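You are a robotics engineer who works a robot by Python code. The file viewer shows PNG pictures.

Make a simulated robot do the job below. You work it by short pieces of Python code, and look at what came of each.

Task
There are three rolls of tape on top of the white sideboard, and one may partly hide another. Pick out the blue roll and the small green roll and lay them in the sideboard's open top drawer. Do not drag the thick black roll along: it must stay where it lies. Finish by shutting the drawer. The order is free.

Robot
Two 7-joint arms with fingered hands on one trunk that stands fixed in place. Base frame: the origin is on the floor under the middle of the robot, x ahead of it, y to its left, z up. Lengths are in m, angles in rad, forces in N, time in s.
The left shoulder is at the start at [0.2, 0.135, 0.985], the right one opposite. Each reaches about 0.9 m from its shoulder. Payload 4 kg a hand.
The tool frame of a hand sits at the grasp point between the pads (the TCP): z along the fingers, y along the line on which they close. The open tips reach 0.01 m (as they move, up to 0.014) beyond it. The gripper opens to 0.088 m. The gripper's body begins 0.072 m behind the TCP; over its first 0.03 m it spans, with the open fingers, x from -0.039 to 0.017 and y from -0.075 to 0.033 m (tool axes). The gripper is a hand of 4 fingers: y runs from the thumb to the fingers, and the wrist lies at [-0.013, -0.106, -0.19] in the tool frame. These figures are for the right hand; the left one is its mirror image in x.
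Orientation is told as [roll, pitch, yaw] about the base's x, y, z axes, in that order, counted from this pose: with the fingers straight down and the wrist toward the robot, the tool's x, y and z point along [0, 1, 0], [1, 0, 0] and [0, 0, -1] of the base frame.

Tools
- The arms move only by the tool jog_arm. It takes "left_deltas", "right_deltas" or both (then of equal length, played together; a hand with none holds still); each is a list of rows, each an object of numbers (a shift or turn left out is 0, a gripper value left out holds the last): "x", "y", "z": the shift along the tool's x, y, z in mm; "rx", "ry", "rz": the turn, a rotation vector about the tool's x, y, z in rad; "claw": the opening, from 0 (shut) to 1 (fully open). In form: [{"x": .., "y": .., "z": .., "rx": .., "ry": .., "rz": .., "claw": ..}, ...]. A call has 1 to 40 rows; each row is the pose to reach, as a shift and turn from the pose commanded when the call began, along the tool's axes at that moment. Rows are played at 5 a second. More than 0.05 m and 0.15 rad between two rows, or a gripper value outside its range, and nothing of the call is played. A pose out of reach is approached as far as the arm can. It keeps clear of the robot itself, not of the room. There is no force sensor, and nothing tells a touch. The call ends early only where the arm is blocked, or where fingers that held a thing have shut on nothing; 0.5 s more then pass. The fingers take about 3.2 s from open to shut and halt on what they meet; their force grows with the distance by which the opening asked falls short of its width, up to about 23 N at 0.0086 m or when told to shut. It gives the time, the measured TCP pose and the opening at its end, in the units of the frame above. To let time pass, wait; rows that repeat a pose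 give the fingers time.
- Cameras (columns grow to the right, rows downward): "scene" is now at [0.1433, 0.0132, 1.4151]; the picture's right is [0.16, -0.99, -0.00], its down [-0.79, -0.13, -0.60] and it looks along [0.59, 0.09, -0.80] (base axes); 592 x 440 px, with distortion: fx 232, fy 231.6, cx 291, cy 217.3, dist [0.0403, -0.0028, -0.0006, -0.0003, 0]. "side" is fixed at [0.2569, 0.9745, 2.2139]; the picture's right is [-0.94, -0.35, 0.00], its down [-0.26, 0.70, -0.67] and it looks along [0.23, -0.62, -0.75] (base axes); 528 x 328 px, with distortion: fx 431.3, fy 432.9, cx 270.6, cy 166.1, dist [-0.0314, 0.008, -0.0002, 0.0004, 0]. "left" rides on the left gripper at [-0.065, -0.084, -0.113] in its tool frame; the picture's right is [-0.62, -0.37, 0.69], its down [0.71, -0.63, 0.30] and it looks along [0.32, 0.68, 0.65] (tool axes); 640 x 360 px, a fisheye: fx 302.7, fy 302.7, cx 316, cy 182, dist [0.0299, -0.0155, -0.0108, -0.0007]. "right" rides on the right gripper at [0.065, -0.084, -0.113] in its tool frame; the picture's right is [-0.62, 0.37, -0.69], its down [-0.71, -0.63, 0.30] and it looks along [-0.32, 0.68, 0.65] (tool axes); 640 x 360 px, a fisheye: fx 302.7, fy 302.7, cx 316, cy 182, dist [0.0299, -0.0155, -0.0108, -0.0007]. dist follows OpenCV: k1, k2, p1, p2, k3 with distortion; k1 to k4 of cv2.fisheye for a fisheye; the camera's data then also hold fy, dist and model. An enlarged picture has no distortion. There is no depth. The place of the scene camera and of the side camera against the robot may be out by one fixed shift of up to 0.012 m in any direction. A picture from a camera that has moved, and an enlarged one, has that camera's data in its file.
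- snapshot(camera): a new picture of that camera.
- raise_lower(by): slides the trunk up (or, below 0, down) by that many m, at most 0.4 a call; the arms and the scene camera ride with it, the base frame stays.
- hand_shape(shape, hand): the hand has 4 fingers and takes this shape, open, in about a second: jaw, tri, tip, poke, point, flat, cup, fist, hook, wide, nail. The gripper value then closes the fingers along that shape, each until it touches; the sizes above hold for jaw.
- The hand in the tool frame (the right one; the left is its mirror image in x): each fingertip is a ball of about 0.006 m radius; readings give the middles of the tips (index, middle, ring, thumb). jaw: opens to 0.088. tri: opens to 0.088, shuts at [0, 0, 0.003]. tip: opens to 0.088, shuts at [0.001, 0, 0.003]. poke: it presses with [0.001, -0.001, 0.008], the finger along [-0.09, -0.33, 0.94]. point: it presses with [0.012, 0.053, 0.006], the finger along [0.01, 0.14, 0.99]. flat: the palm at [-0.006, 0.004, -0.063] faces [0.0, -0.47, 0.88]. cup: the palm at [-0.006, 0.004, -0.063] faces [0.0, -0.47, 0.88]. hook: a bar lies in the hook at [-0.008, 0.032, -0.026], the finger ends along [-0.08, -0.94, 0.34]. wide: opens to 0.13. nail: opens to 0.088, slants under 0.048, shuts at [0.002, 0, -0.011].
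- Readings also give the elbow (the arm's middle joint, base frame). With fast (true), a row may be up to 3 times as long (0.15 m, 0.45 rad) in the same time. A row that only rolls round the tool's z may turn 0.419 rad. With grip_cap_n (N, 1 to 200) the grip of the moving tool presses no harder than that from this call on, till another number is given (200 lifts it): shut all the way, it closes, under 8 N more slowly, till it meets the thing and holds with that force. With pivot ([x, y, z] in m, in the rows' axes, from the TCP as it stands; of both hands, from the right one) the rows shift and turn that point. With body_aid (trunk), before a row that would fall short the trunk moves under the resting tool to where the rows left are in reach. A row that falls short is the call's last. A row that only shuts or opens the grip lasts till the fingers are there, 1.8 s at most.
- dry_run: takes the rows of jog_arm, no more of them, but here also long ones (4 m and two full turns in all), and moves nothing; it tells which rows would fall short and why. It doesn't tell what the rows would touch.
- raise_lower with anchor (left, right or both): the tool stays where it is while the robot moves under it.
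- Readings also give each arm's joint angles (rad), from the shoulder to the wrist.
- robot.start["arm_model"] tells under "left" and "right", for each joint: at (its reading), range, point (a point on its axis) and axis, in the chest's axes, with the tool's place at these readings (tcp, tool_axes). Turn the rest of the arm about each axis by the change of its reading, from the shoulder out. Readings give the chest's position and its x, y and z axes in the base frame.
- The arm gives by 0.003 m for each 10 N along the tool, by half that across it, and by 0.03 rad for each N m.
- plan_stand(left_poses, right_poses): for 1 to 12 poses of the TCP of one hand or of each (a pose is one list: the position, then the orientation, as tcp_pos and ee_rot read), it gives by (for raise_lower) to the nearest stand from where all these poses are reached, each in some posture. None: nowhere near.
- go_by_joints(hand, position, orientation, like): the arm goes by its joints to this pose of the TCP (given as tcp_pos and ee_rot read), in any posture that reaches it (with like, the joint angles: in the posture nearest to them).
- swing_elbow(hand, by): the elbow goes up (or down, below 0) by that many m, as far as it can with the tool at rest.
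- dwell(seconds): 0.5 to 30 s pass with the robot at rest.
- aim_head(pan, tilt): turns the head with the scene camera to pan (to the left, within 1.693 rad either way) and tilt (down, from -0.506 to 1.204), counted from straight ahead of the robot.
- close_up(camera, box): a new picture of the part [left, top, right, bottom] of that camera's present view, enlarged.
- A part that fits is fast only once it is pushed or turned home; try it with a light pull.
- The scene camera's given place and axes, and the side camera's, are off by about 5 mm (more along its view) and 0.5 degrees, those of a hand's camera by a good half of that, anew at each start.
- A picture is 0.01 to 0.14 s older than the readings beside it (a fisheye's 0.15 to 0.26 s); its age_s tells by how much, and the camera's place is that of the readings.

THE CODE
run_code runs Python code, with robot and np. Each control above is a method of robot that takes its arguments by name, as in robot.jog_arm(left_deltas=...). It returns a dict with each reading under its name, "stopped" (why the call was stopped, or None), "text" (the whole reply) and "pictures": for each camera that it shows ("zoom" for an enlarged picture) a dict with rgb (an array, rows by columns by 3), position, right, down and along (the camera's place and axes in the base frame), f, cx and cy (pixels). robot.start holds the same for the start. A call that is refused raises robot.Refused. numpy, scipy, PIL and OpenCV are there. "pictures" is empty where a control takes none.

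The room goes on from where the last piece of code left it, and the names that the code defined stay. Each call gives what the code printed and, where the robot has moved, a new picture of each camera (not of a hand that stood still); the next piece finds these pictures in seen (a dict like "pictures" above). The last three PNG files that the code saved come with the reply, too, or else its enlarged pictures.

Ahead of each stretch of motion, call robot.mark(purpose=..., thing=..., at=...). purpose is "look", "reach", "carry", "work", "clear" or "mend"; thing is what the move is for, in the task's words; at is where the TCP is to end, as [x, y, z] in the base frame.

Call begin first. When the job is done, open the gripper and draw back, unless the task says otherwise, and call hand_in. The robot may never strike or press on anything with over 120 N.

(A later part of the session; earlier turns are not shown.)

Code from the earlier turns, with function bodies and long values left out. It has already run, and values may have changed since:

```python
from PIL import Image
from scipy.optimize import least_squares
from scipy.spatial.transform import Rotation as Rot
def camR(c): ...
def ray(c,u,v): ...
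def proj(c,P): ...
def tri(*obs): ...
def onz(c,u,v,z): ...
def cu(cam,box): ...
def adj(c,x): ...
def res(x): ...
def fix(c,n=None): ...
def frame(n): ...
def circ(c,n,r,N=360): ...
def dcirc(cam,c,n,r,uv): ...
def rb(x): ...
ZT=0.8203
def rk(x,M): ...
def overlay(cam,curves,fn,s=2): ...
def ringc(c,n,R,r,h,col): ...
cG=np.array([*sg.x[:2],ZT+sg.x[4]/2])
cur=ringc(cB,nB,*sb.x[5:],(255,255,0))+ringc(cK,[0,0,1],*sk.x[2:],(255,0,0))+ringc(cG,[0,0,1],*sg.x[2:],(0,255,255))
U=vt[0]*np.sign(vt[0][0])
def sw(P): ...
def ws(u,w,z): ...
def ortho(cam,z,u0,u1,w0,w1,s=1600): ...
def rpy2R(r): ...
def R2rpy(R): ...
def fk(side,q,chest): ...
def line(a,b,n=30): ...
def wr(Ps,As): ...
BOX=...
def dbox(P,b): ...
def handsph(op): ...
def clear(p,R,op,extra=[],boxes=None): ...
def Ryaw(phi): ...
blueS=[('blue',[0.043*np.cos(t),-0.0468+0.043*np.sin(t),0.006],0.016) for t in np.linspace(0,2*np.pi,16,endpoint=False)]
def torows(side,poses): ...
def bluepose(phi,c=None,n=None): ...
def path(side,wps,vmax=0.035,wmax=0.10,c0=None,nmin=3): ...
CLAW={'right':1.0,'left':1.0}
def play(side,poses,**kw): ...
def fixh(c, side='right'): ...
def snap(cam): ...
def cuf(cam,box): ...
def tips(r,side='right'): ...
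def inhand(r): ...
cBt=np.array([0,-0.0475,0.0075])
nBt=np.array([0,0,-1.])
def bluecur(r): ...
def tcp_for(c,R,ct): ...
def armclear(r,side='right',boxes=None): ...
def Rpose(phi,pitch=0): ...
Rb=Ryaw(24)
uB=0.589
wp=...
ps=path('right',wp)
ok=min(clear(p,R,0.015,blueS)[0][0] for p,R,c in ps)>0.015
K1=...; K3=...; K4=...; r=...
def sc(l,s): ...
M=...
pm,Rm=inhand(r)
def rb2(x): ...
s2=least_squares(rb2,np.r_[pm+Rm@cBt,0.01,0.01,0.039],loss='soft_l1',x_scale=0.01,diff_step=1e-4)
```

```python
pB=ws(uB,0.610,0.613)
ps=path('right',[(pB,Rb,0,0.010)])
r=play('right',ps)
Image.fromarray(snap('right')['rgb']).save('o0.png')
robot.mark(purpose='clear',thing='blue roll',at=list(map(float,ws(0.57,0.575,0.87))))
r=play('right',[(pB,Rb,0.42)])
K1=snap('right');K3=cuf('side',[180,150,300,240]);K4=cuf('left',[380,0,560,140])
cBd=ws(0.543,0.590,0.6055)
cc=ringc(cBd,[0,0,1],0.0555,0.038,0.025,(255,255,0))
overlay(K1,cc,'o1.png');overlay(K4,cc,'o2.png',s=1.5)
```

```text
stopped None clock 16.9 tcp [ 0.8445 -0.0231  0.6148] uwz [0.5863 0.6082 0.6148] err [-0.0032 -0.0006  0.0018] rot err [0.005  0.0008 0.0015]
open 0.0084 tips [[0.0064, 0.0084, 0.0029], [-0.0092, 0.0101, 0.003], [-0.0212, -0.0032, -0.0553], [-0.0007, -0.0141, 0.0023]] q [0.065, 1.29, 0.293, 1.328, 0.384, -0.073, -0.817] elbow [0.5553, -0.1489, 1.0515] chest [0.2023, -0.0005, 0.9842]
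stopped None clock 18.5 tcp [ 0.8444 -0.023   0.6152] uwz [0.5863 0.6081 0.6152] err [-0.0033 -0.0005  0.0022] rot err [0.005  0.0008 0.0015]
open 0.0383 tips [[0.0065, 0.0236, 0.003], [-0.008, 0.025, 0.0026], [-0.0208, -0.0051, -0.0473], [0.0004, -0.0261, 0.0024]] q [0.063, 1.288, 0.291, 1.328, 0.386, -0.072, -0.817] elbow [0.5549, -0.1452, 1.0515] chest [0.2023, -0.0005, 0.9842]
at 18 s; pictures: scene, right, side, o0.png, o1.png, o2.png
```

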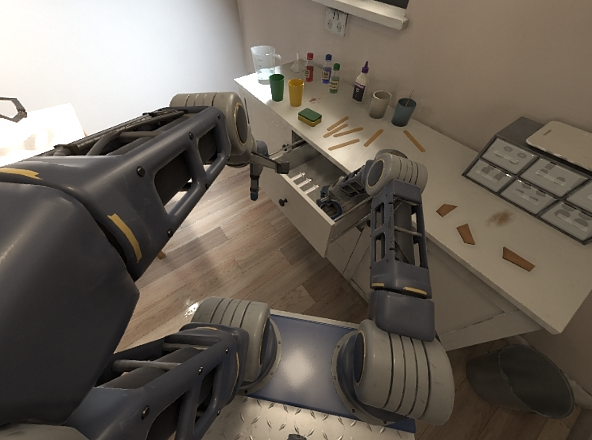

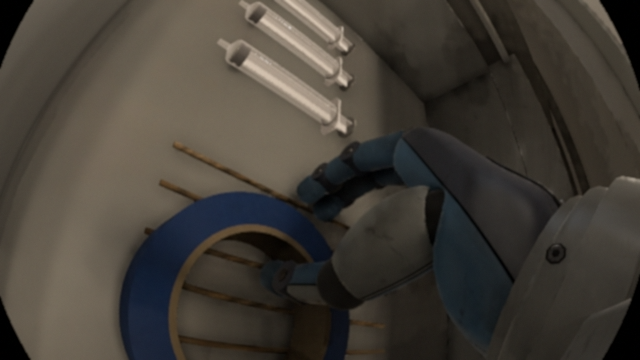

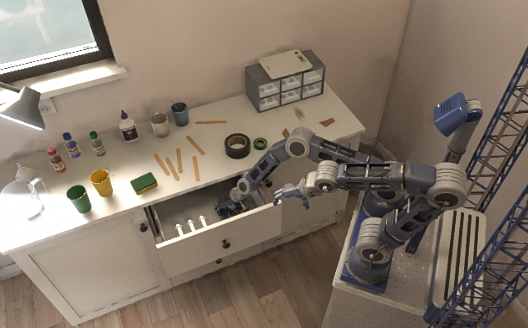

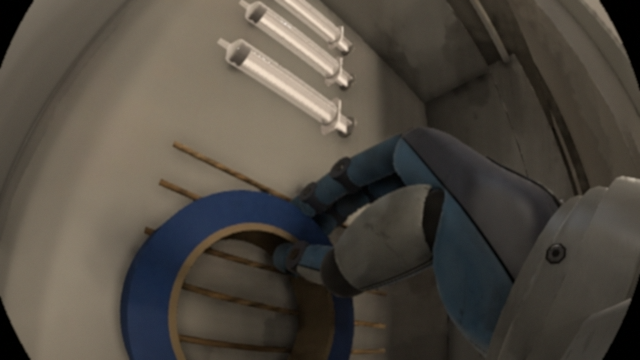

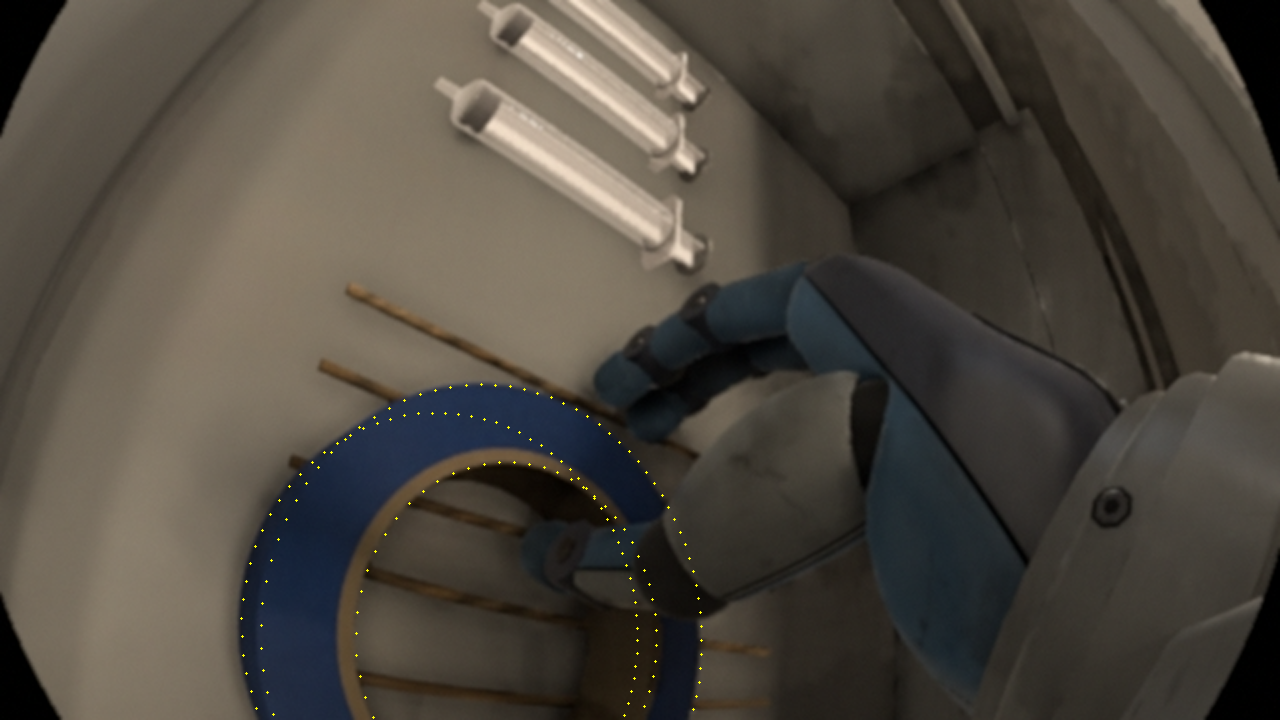

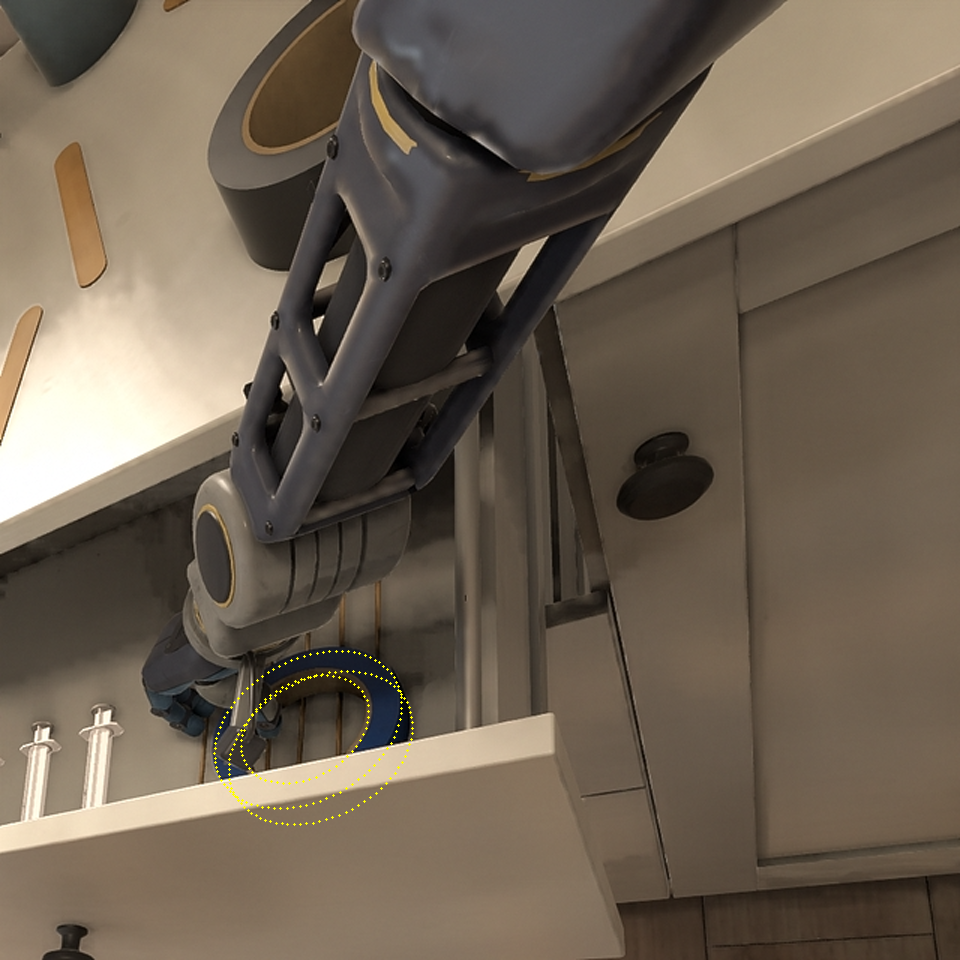

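```python
KB=K1
print('skewer',[sw(onz(K1,u,v,0.5915)) for u,v in sc([(350,288),(560,391),(690,452)],2)])
print('barrel axis',[sw(onz(K1,u,v,0.599)) for u,v in sc([(440,82),(560,160),(697,252)],2)])
print('flange',[sw(onz(K1,u,v,0.599)) for u,v in sc([(646,267),(680,198)],2)])
Rq=Ryaw(62)
greenS=[('green',[0.021*np.cos(t),0.021*np.sin(t),0.004],0.012) for t in np.linspace(0,2*np.pi,10,endpoint=False)]
for phi in (24,35,45,62):
    R=Ryaw(phi);out=[]
    for z in np.arange(0.84,0.59,-0.02):
        b=max((clear(ws(0.64,w,z),R,0.065,greenS)[0][0],round(w,3)) for w in np.arange(0.52,0.68,0.003))
        out.append(f'{z:.2f}:{b[1]:.3f}({b[0]*1000:.0f})')
    print(phi,' '.join(out))
for phi in (55,62,70):
  for w in (0.652,0.66):
    print(phi,w,clear(ws(0.652,w,0.604),Ryaw(phi),0.075,greenS)[:3], robot.dry_run(right_deltas=torows('right',[(ws(0.652,w,0.604),Ryaw(phi),None)]))['text'][:200])
Rgr=Ryaw(72);pG=np.array([cG[0],cG[1],ZT+0.0135])
wp=[(ws(uB,0.607,0.65),Rb,0.42,0.018),(ws(uB,0.602,0.68),Rb,0.42,0.025),(ws(uB-0.003,0.578,0.72),Rb,0.42,0.028),(ws(uB-0.012,0.562,0.77),Rb,0.45,0.032),(ws(0.55,0.565,0.85),Ryaw(33),0.6,0.036),(ws(0.44,0.655,0.915),Ryaw(58),0.85,0.036),(ws(0.368,0.743,0.905),Rgr,0.92,0.032),(pG+[0,0,0.04],Rgr,0.92,0.02)]
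ps=path('right',wp)
BK=dict(BOX);BK['black']=([0.402,0.714,0.82],[0.516,0.829,0.869])
for p,R,c in ps: print(sw(p),round(c,2),clear(p,R,c*0.088,boxes=BK)[:3])
print(robot.dry_run(right_deltas=torows('right',ps))['text'])
```

```text
skewer [array([0.617 , 0.5376, 0.5915]), array([0.6169, 0.6066, 0.5915]), array([0.6168, 0.6656, 0.5915])]
barrel axis [array([0.6955, 0.5351, 0.599 ]), array([0.6967, 0.5854, 0.599 ]), array([0.7003, 0.6572, 0.599 ])]
flange [array([0.6751, 0.6299, 0.599 ]), array([0.7233, 0.6457, 0.599 ])]
24 0.84:0.541(62) 0.82:0.547(57) 0.80:0.547(52) 0.78:0.547(52) 0.76:0.547(52) 0.74:0.553(49) 0.72:0.574(30) 0.70:0.592(21) 0.68:0.604(21) 0.66:0.604(20) 0.64:0.607(21) 0.62:0.610(20) 0.60:0.616(18)
35 0.84:0.541(60) 0.82:0.544(54) 0.80:0.544(49) 0.78:0.544(49) 0.76:0.547(47) 0.74:0.553(47) 0.72:0.538(31) 0.70:0.529(18) 0.68:0.610(19) 0.66:0.616(21) 0.64:0.616(24) 0.62:0.622(23) 0.60:0.628(24)
45 0.84:0.538(59) 0.82:0.544(53) 0.80:0.544(48) 0.78:0.547(44) 0.76:0.547(44) 0.74:0.553(44) 0.72:0.541(32) 0.70:0.535(17) 0.68:0.613(18) 0.66:0.622(24) 0.64:0.625(26) 0.62:0.631(26) 0.60:0.637(28)
62 0.84:0.541(56) 0.82:0.547(49) 0.80:0.547(44) 0.78:0.550(40) 0.76:0.550(40) 0.74:0.556(41) 0.72:0.547(30) 0.70:0.598(16) 0.68:0.613(18) 0.66:0.625(26) 0.64:0.631(33) 0.62:0.640(34) 0.60:0.646(36)
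55 0.652 [(0.0226, 'top', 'l6'), (0.0301, 'rail', 'l6'), (0.0423, 'inner', 'cam')] every row is in reach
right fingertips at the last pose, as now bent (base frame): [[0.945, -0.006, 0.603], [0.943, -0.021, 0.603], [0.911, -0.028, 0.653], [0.895, -0.004, 0.604]]
55 0.66 [(0.0158, 'top', 'l6'), (0.0223, 'rail', 'l6'), (0.0502, 'inner', 'cam')] every row is in reach
right fingertips at the last pose, as now bent (base frame): [[0.951, -0.012, 0.603], [0.949, -0.026, 0.603], [0.917, -0.034, 0.653], [0.9, -0.009, 0.604]]
62 0.652 [(0.0283, 'top', 'l6'), (0.0364, 'rail', 'l6'), (0.0436, 'inner', 'cam')] every row is in reach
right fingertips at the last pose, as now bent (base frame): [[0.945, -0.009, 0.603], [0.942, -0.023, 0.603], [0.909, -0.027, 0.653], [0.895, 0.0, 0.604]]
62 0.66 [(0.0213, 'top', 'l6'), (0.0287, 'rail', 'l6'), (0.0515, 'inner', 'cam')] every row is in reach
right fingertips at the last pose, as now bent (base frame): [[0.951, -0.015, 0.603], [0.947, -0.029, 0.603], [0.915, -0.033, 0.653], [0.901, -0.006, 0.604]]
70 0.652 [(0.034, 'top', 'l6'), (0.0414, 'rail', 'l7'), (0.0467, 'front', 'wrist')] every row is in reach
right fingertips at the last pose, as now bent (base frame): [[0.945, -0.012, 0.603], [0.939, -0.026, 0.603], [0.907, -0.025, 0.653], [0.897, 0.003, 0.604]]
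70 0.66 [(0.0268, 'top', 'l6'), (0.0347, 'rail', 'l6'), (0.0547, 'front', 'wrist')] every row is in reach
right fingertips at the last pose, as now bent (base frame): [[0.951, -0.018, 0.603], [0.945, -0.032, 0.603], [0.912, -0.031, 0.653], [0.902, -0.003, 0.604]]
[0.589  0.6099 0.6167] 0.42 [(0.0187, 'inner', 'cam'), (0.0211, 'top', 'l6'), (0.0265, 'front', 'cam')]
[0.589  0.6093 0.627 ] 0.42 [(0.0193, 'top', 'l6'), (0.0237, 'inner', 'cam'), (0.0258, 'front', 'cam')]
[0.589  0.6074 0.6462] 0.42 [(0.0204, 'top', 'l6'), (0.024, 'front', 'cam'), (0.0319, 'rail', 'l7')]
[0.589  0.6042 0.6698] 0.42 [(0.0208, 'front', 'cam'), (0.021, 'top', 'l7'), (0.0308, 'rail', 'palm')]
[0.5885 0.5951 0.6939] 0.42 [(0.0195, 'front', 'cam'), (0.0222, 'top', 'palm'), (0.0278, 'rail', 'palm')]
[0.5862 0.579  0.7178] 0.42 [(0.0277, 'top', 'palm'), (0.0296, 'front', 'cam'), (0.0385, 'rail', 'fing')]
[0.582  0.5667 0.7463] 0.44 [(0.0363, 'top', 'fing'), (0.0489, 'rail', 'fing'), (0.0554, 'front', 'cam')]
[0.5751 0.562  0.778 ] 0.47 [(0.0388, 'top', 'fing'), (0.0533, 'rail', 'fing'), (0.0748, 'front', 'thumb')]
[0.5651 0.5629 0.8154] 0.53 [(0.0422, 'top', 'fing'), (0.058, 'rail', 'ftip'), (0.082, 'front', 'thumbtip')]
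[0.5518 0.5647 0.8473] 0.59 [(0.0441, 'top', 'ftip'), (0.0665, 'rail', 'ftip'), (0.0927, 'front', 'thumbtip')]
[0.533  0.5725 0.8689] 0.65 [(0.0494, 'top', 'ftip'), (0.074, 'rail', 'ftip'), (0.0953, 'black', 'fing')]
[0.5075 0.5915 0.8888] 0.71 [(0.0581, 'top', 'ftip'), (0.0724, 'black', 'ftip'), (0.0814, 'rail', 'ftip')]
[0.4792 0.6167 0.9046] 0.76 [(0.0518, 'black', 'ftip'), (0.0723, 'top', 'ftip'), (0.0926, 'rail', 'ftip')]
[0.452  0.643  0.9137] 0.82 [(0.0382, 'black', 'ftip'), (0.0814, 'top', 'ftip'), (0.1017, 'rail', 'ftip')]
[0.4285 0.6672 0.9148] 0.86 [(0.0338, 'black', 'ftip'), (0.0825, 'top', 'ftip'), (0.1028, 'rail', 'ftip')]
[0.4045 0.6955 0.9131] 0.88 [(0.0321, 'black', 'ftip'), (0.0808, 'top', 'thumbtip'), (0.1013, 'carc', 'ftip')]
[0.3831 0.7227 0.91  ] 0.9 [(0.029, 'black', 'ftip'), (0.0777, 'top', 'thumbtip'), (0.098, 'carc', 'thumbtip')]
[0.3688 0.7419 0.9055] 0.92 [(0.0263, 'black', 'ftip'), (0.0732, 'top', 'thumbtip'), (0.0935, 'carc', 'thumbtip')]
[0.3612 0.7523 0.893 ] 0.92 [(0.0198, 'black', 'ftip'), (0.0607, 'top', 'thumbtip'), (0.081, 'carc', 'thumbtip')]
[0.3583 0.7565 0.8796] 0.92 [(0.0154, 'black', 'ftip'), (0.0473, 'top', 'thumbtip'), (0.0676, 'carc', 'thumbtip')]
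[0.3578 0.7574 0.8738] 0.92 [(0.0152, 'black', 'ftip'), (0.0415, 'top', 'thumbtip'), (0.0618, 'carc', 'thumbtip')]
every row is in reach
right fingertips at the last pose, as now bent (base frame): [[0.809, -0.295, 0.872], [0.803, -0.308, 0.872], [0.77, -0.306, 0.922], [0.761, -0.278, 0.873]]
at 18 s; pictures: scene, side
```

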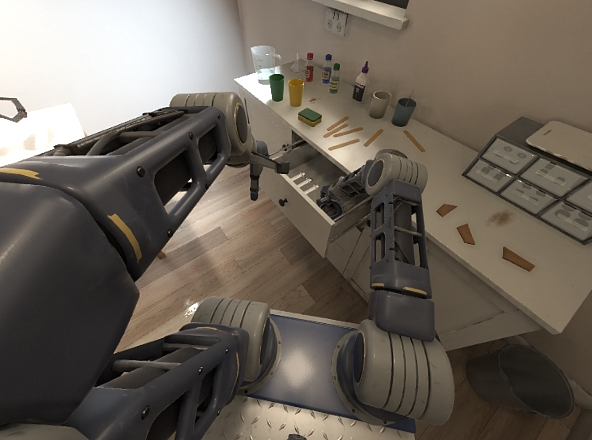

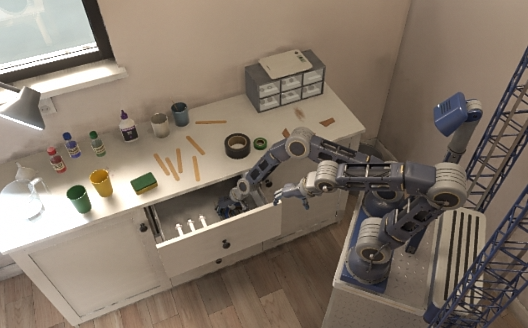

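```python
robot.mark(purpose='reach',thing='small green roll',at=list(map(float,pG)))
r=play('right',ps)
T=tips(r)[[0,1,3]];tl=[(line(t,t-[0,0,0.04],9),(255,0,255)) for t in T]
K1,K2,K3=snap('right'),cuf('scene',[365,135,455,210]),cuf('side',[215,110,300,170])
overlay(K1,cur[3:]+tl,'o0.png');overlay(K2,cur[3:]+tl,'o1.png',s=1.5);overlay(K3,cur[3:]+tl,'o2.png',s=1.5)
```

```text
stopped None clock 23.0 tcp [ 0.7826 -0.2896  0.8742] uwz [0.3554 0.755  0.8742] err [-0.0034  0.0001  0.0004] rot err [0.0014 0.0049 0.0003]
open 0.0793 tips [[0.0074, 0.0477, 0.0031], [-0.0071, 0.0461, 0.0018], [-0.0208, -0.0051, -0.0473], [-0.0007, -0.0469, 0.0014]] q [-0.136, 0.681, -0.531, 1.705, 0.672, 0.241, -0.316] elbow [0.4527, -0.1188, 1.2472] chest [0.2022, -0.0005, 0.9844]
at 23 s; pictures: scene, right, side, o0.png, o1.png, o2.png
```

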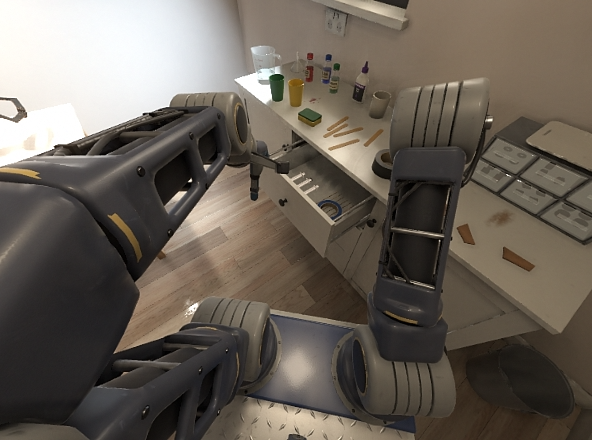

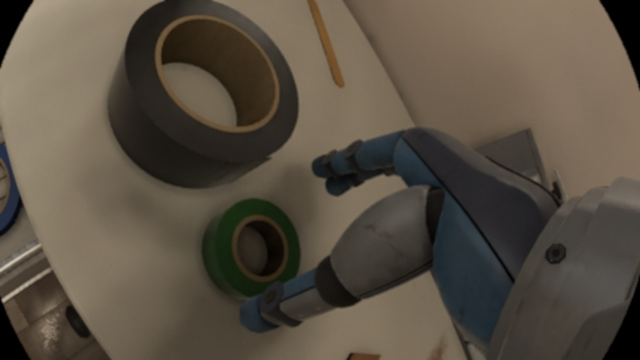

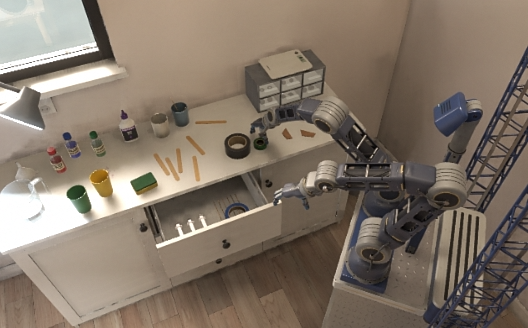

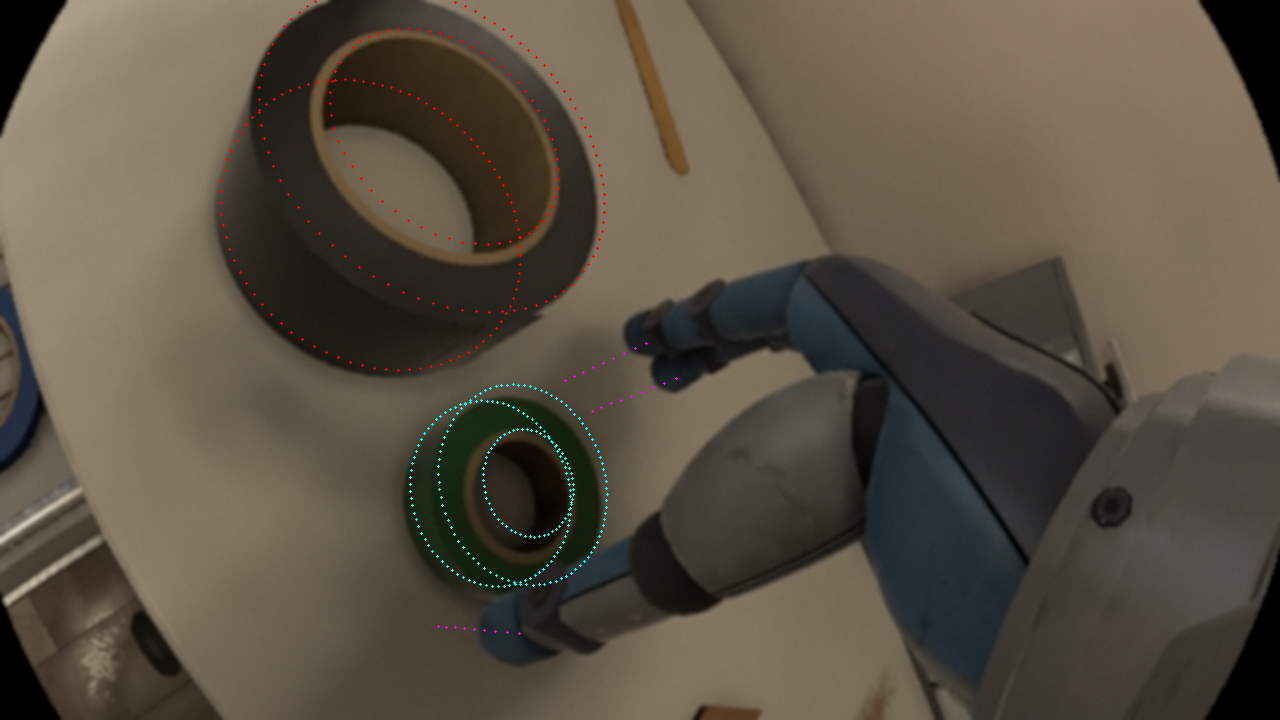

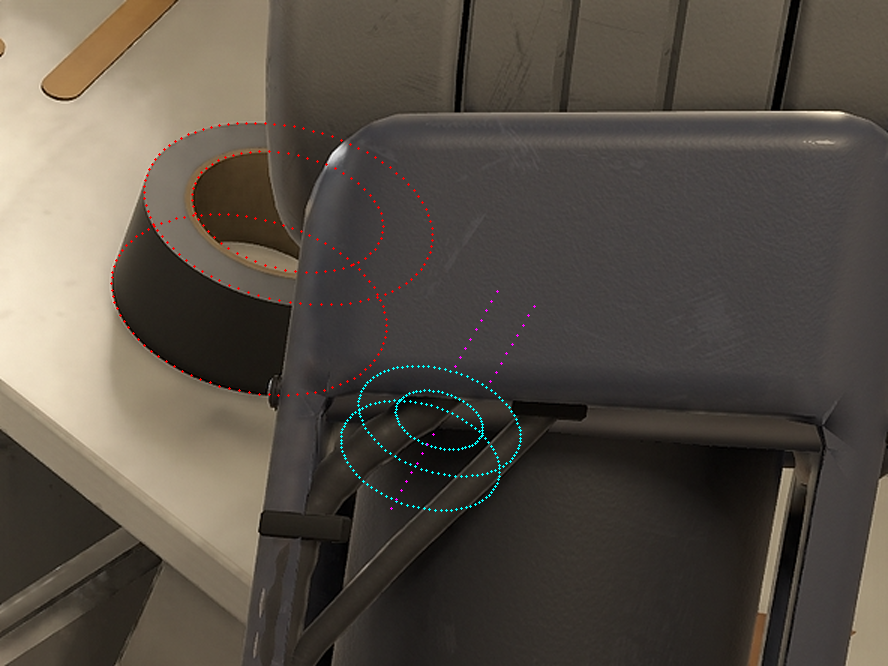

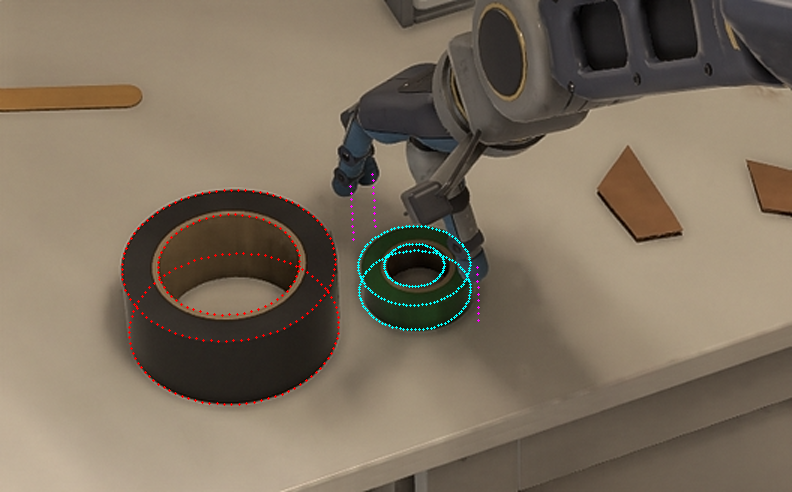

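```python
print(sw(onz(K1,259.5,248,ZT+0.019)),sw(cG))
ps=path('right',[(pG,Rgr,0.92,0.016)])+[(pG,Rgr,0.5)]
r=play('right',ps)
T=tips(r)[[0,1,3]];tl=[(T,(255,0,255))]
K1,K3=snap('right'),cuf('side',[215,110,300,170])
overlay(K1,cur[3:]+tl,'o0.png');overlay(K3,cur[3:]+tl,'o2.png',s=1.5)
```

```text
[0.3563 0.7517 0.8393] [0.3578 0.7574 0.8299]
stopped None clock 25.7 tcp [ 0.7841 -0.2909  0.8365] uwz [0.3556 0.757  0.8365] err [-0.0019 -0.0012  0.0027] rot err [-0.0004  0.0058  0.0023]
open 0.049 tips [[0.0067, 0.0328, 0.0035], [-0.008, 0.0344, 0.0025], [-0.0208, -0.0047, -0.0509], [0.0005, -0.0322, 0.0031]] q [-0.054, 0.728, -0.412, 1.724, 0.696, 0.138, -0.36] elbow [0.4653, -0.1355, 1.2315] chest [0.2022, -0.0006, 0.9844]
at 26 s; pictures: scene, right, side, o0.png, o2.png
```

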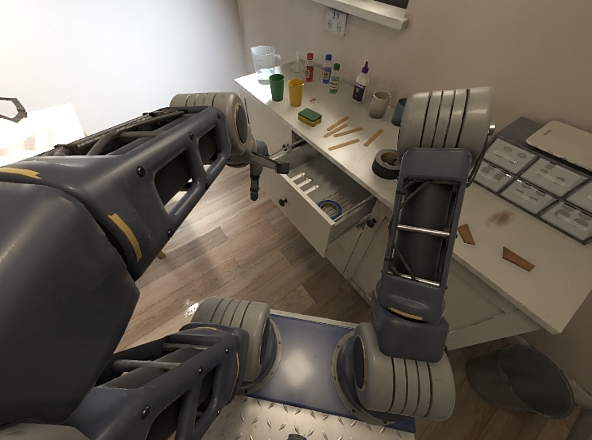

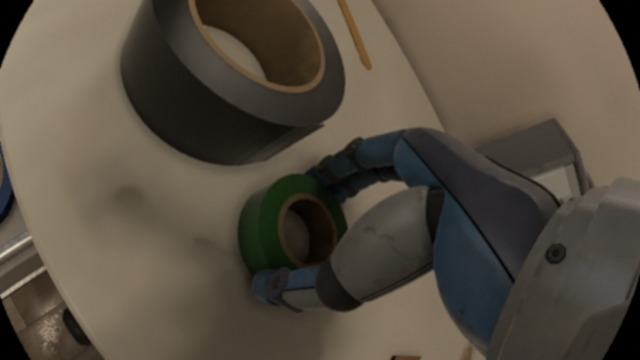

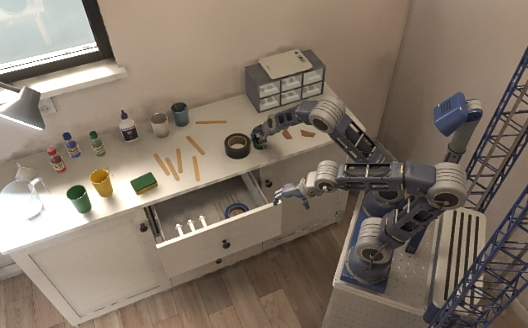

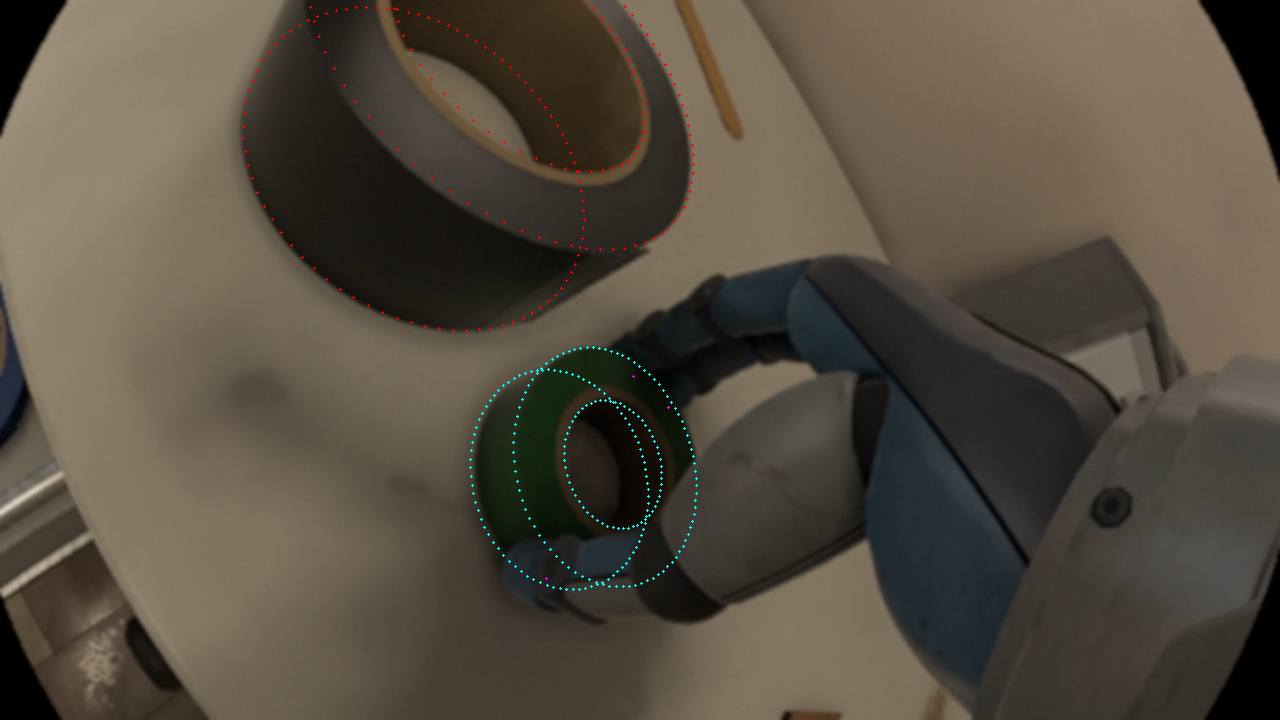

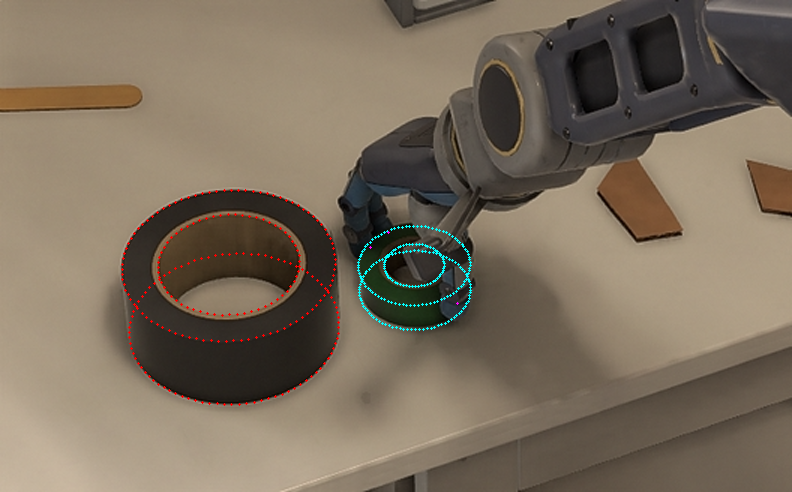

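```python
pQ=ws(0.652,0.660,0.606)
robot.mark(purpose='carry',thing='small green roll',at=list(map(float,pQ)))
CLAW['right']=0.45
pl=ws(0.358,0.745,0.885)
ps=path('right',[(pG+[0,0,0.018],Rgr,0.45,0.012),(pl,Rgr,0.45,0.02)])
r=play('right',ps)
cGt=np.array([0,0.001,0.0065])
def greencur(r):
    pm,Rm=inhand(r);return ringc(pm+Rm@cGt,Rm@nBt,0.0305,0.0163,0.019,(0,255,255))
K1,K3=snap('right'),cuf('side',[215,100,300,170])
overlay(K1,cur[3:6]+greencur(r),'o0.png');overlay(K3,cur[3:6]+greencur(r),'o2.png',s=1.5)
```

```text
stopped None clock 27.3 tcp [ 0.7754 -0.2804  0.8865] uwz [0.3568 0.7434 0.8865] err [-0.002   0.0003  0.0015] rot err [-0.0013  0.004   0.0023]
open 0.0478 tips [[0.0076, 0.0333, 0.0021], [-0.008, 0.0344, 0.0025], [-0.0209, -0.0034, -0.0549], [0.0005, -0.0322, 0.0031]] q [-0.192, 0.649, -0.583, 1.742, 0.693, 0.253, -0.326] elbow [0.4433, -0.1115, 1.2528] chest [0.2021, -0.0005, 0.9847]
at 27 s; pictures: scene, right, side, o0.png, o2.png
```

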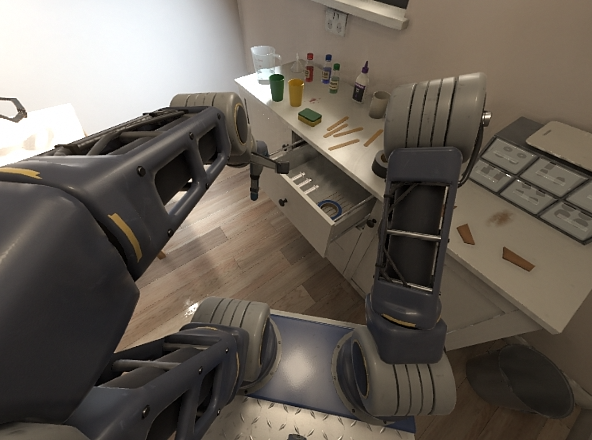

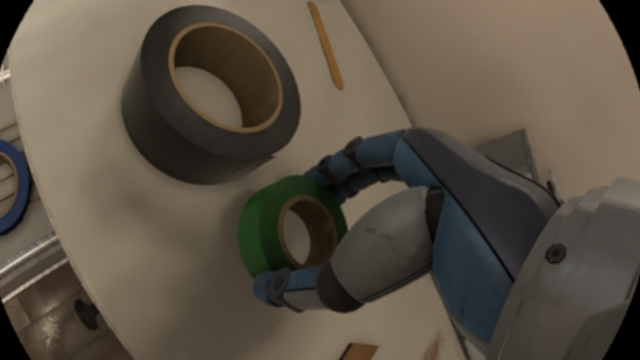

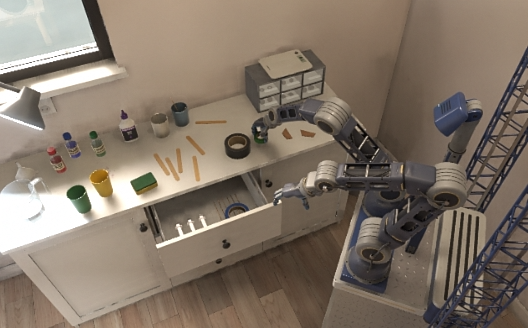

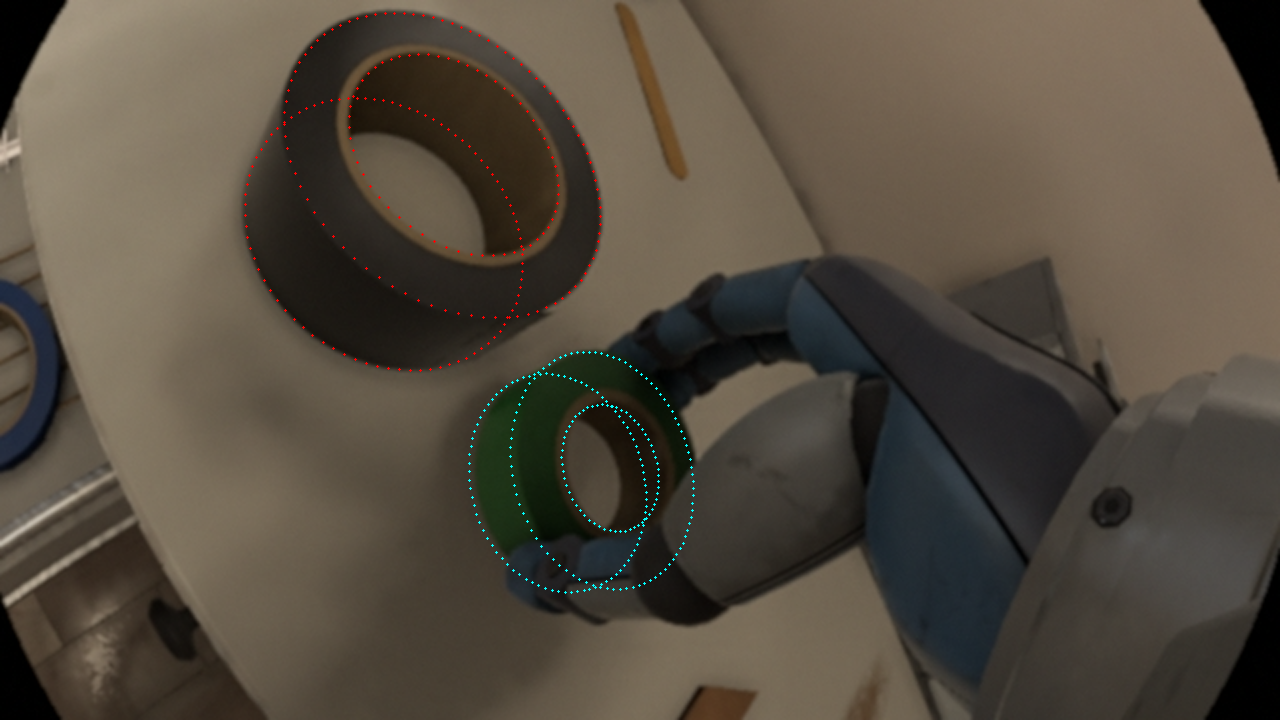

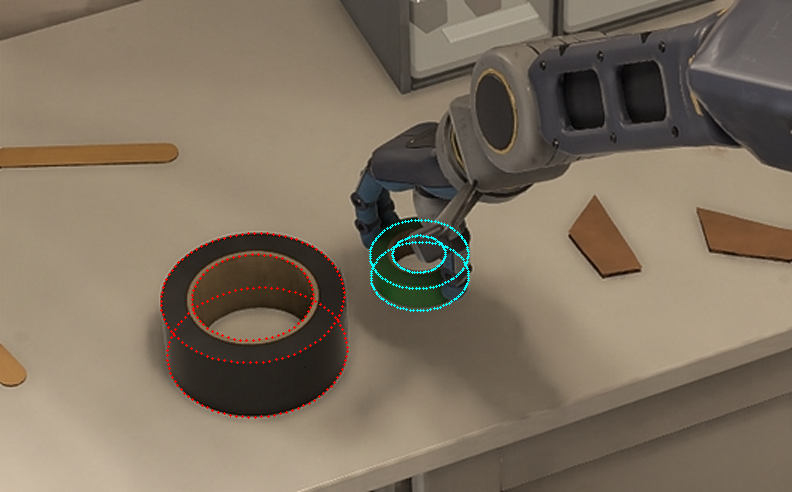

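```python
def foreclear(p,R,swing,sh=np.array([0.2,-0.135,0.985]),boxes=None):
    wc=p+R@np.array([-0.0126,-0.106,-0.19]);d=sh-wc;L=np.linalg.norm(d);d/=L
    a=np.arccos(np.clip((L*L+0.322**2-0.362**2)/(2*L*0.322),-1,1))+np.radians(6.6)
    up=np.array([0,0,1.])-d*d[2];up/=np.linalg.norm(up);lf=np.cross(d,up)
    e=d*np.cos(a)+np.sin(a)*(up*np.cos(np.radians(swing))+lf*np.sin(np.radians(swing)))
    t=np.linspace(0,0.3,16);P=sw(wc+np.outer(t,e));rad=np.where(t<0.13,0.04,0.055)
    return min([(round(float((dbox(P,b)-rad).min()),3),k) for k,b in (boxes or BOX).items()])
c_=0.45
wp=[(ws(0.42,0.645,0.90),Ryaw(66),c_,0.034),(ws(0.55,0.566,0.86),Ryaw(56),c_,0.036),(ws(0.615,0.556,0.77),Ryaw(50),c_,0.032),(ws(0.638,0.575,0.72),Rpose(50,3),c_,0.024),(ws(0.646,0.603,0.68),Rpose(54,5),c_,0.02),(ws(0.652,0.640,0.632),Rpose(62,2),c_,0.02)]
ps=path('right',wp)
for p,R,c in ps: print(sw(p),clear(p,R,0.056,greenS,boxes=BK)[:2],[foreclear(p,R,s) for s in (-30,0,40)])
print([foreclear(pQ,Rq,s) for s in (-30,0,20,40)])
print(robot.dry_run(right_deltas=torows('right',ps+[(pQ,Rq,c_)]))['text'])
```

```text
[0.3613 0.7366 0.8875] [(0.0133, 'black', 'green'), (0.0512, 'top', 'green')] [(0.217, 'top'), (0.217, 'top'), (0.217, 'top')]
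[0.3701 0.7168 0.8923] [(0.0106, 'black', 'green'), (0.056, 'top', 'green')] [(0.224, 'top'), (0.224, 'top'), (0.224, 'top')]
[0.3866 0.6874 0.8973] [(0.0145, 'black', 'green'), (0.061, 'top', 'green')] [(0.233, 'top'), (0.233, 'top'), (0.233, 'top')]
[0.4056 0.661  0.8996] [(0.022, 'black', 'ftip'), (0.0633, 'top', 'green')] [(0.241, 'top'), (0.241, 'top'), (0.241, 'top')]
[0.4271 0.6381 0.8997] [(0.0357, 'black', 'ftip'), (0.0634, 'top', 'green')] [(0.248, 'top'), (0.248, 'top'), (0.248, 'top')]
[0.455  0.6156 0.8954] [(0.0532, 'black', 'ftip'), (0.0604, 'top', 'green')] [(0.252, 'top'), (0.252, 'top'), (0.252, 'top')]
[0.4869 0.5945 0.8868] [(0.0559, 'top', 'ftip'), (0.0712, 'black', 'ftip')] [(0.249, 'front'), (0.249, 'front'), (0.249, 'front')]
[0.5187 0.5774 0.8753] [(0.0513, 'top', 'ftip'), (0.076, 'rail', 'ftip')] [(0.236, 'front'), (0.236, 'front'), (0.236, 'front')]
[0.5461 0.5669 0.8623] [(0.0477, 'top', 'ftip'), (0.072, 'rail', 'ftip')] [(0.222, 'front'), (0.222, 'front'), (0.222, 'front')]
[0.568  0.5623 0.8444] [(0.0418, 'top', 'ftip'), (0.0639, 'rail', 'ftip')] [(0.204, 'front'), (0.204, 'front'), (0.204, 'front')]
[0.5879 0.5588 0.8176] [(0.0414, 'top', 'fing'), (0.0567, 'rail', 'ftip')] [(0.178, 'front'), (0.178, 'front'), (0.178, 'front')]
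[0.6049 0.5565 0.7887] [(0.036, 'top', 'fing'), (0.0528, 'rail', 'fing')] [(0.149, 'front'), (0.149, 'front'), (0.149, 'front')]
[0.6181 0.5564 0.7643] [(0.0361, 'top', 'fing'), (0.0501, 'rail', 'fing')] [(0.125, 'front'), (0.125, 'front'), (0.125, 'front')]
[0.6289 0.5628 0.7433] [(0.035, 'top', 'fing'), (0.0436, 'rail', 'fing')] [(0.108, 'front'), (0.108, 'front'), (0.108, 'front')]
[0.6368 0.5728 0.7241] [(0.0282, 'top', 'fing'), (0.038, 'rail', 'fing')] [(0.095, 'front'), (0.095, 'front'), (0.095, 'front')]
[0.6411 0.5827 0.7071] [(0.0219, 'top', 'palm'), (0.0251, 'front', 'cam')] [(0.085, 'front'), (0.085, 'front'), (0.085, 'front')]
[0.6441 0.5941 0.6917] [(0.0193, 'front', 'cam'), (0.0208, 'top', 'palm')] [(0.079, 'front'), (0.079, 'front'), (0.079, 'front')]
[0.6466 0.6057 0.6764] [(0.0211, 'front', 'cam'), (0.0225, 'rail', 'palm')] [(0.075, 'front'), (0.075, 'front'), (0.074, 'front')]
[0.6488 0.6173 0.6609] [(0.0263, 'rail', 'palm'), (0.0279, 'front', 'cam')] [(0.068, 'front'), (0.068, 'front'), (0.065, 'front')]
[0.6507 0.6292 0.6455] [(0.0249, 'top', 'l7'), (0.0324, 'rail', 'palm')] [(0.058, 'top'), (0.058, 'top'), (0.056, 'front')]
[0.6517 0.6368 0.6359] [(0.0237, 'top', 'l7'), (0.0324, 'rail', 'l7')] [(0.053, 'top'), (0.053, 'top'), (0.051, 'front')]
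[0.652 0.64  0.632] [(0.0237, 'top', 'l7'), (0.0312, 'rail', 'l7')] [(0.051, 'top'), (0.051, 'top'), (0.048, 'front')]
[(0.038, 'top'), (0.038, 'top'), (0.038, 'top'), (0.027, 'front')]
every row is in reach
right fingertips at the last pose, as now bent (base frame): [[0.96, -0.016, 0.605], [0.956, -0.032, 0.605], [0.917, -0.033, 0.663], [0.895, -0.004, 0.605]]
at 27 s; pictures: scene, side
```

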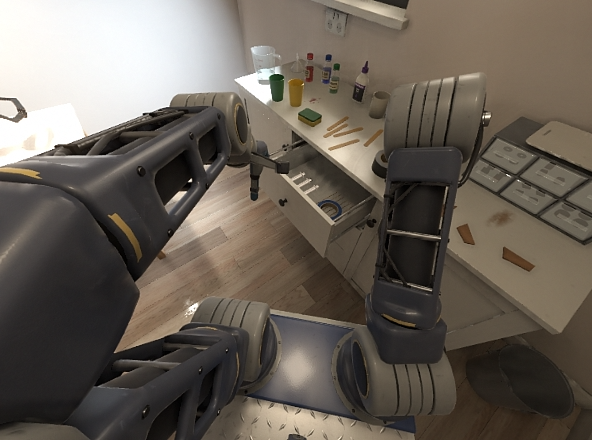

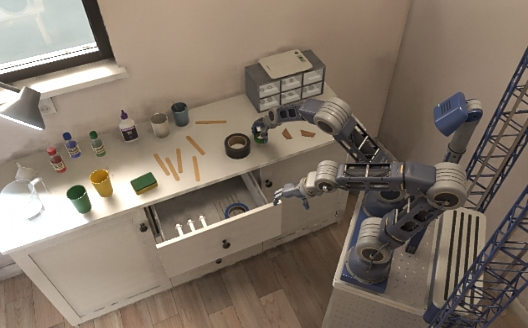

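```python
r=play('right',ps);print(armclear(r))
K1=snap('right');K3=cuf('side',[170,160,280,235]);K4=cuf('left',[370,20,520,140]);K2=cuf('scene',[275,150,365,225])
cc=greencur(r)+[(circ(ws(0.652,0.661,0.59),[0,0,1],0.0305,60),(255,0,255))]
overlay(K1,cc,'o1.png');overlay(K3,cc,'o2.png');overlay(K4,cc,'o0.png',s=1.5)
```

```text
stopped None clock 32.9 tcp [0.913  0.0011 0.6339] uwz [0.6522 0.6389 0.6339] err [-0.0006  0.0009  0.0019] rot err [ 0.     -0.0019  0.0045]
open 0.0485 tips [[0.0065, 0.0327, 0.0042], [-0.0069, 0.0345, 0.0035], [-0.0209, -0.0034, -0.0549], [0.0005, -0.0322, 0.0031]] q [-0.469, 1.473, -0.581, 0.876, 0.4, 0.367, 0.51] elbow [0.5346, 0.0088, 0.9912] chest [0.2023, -0.0003, 0.9844]
[(0.0521, 'top'), (0.0531, 'front'), (0.0694, 'rail')]
at 33 s; pictures: scene, right, side, o1.png, o2.png, o0.png
```

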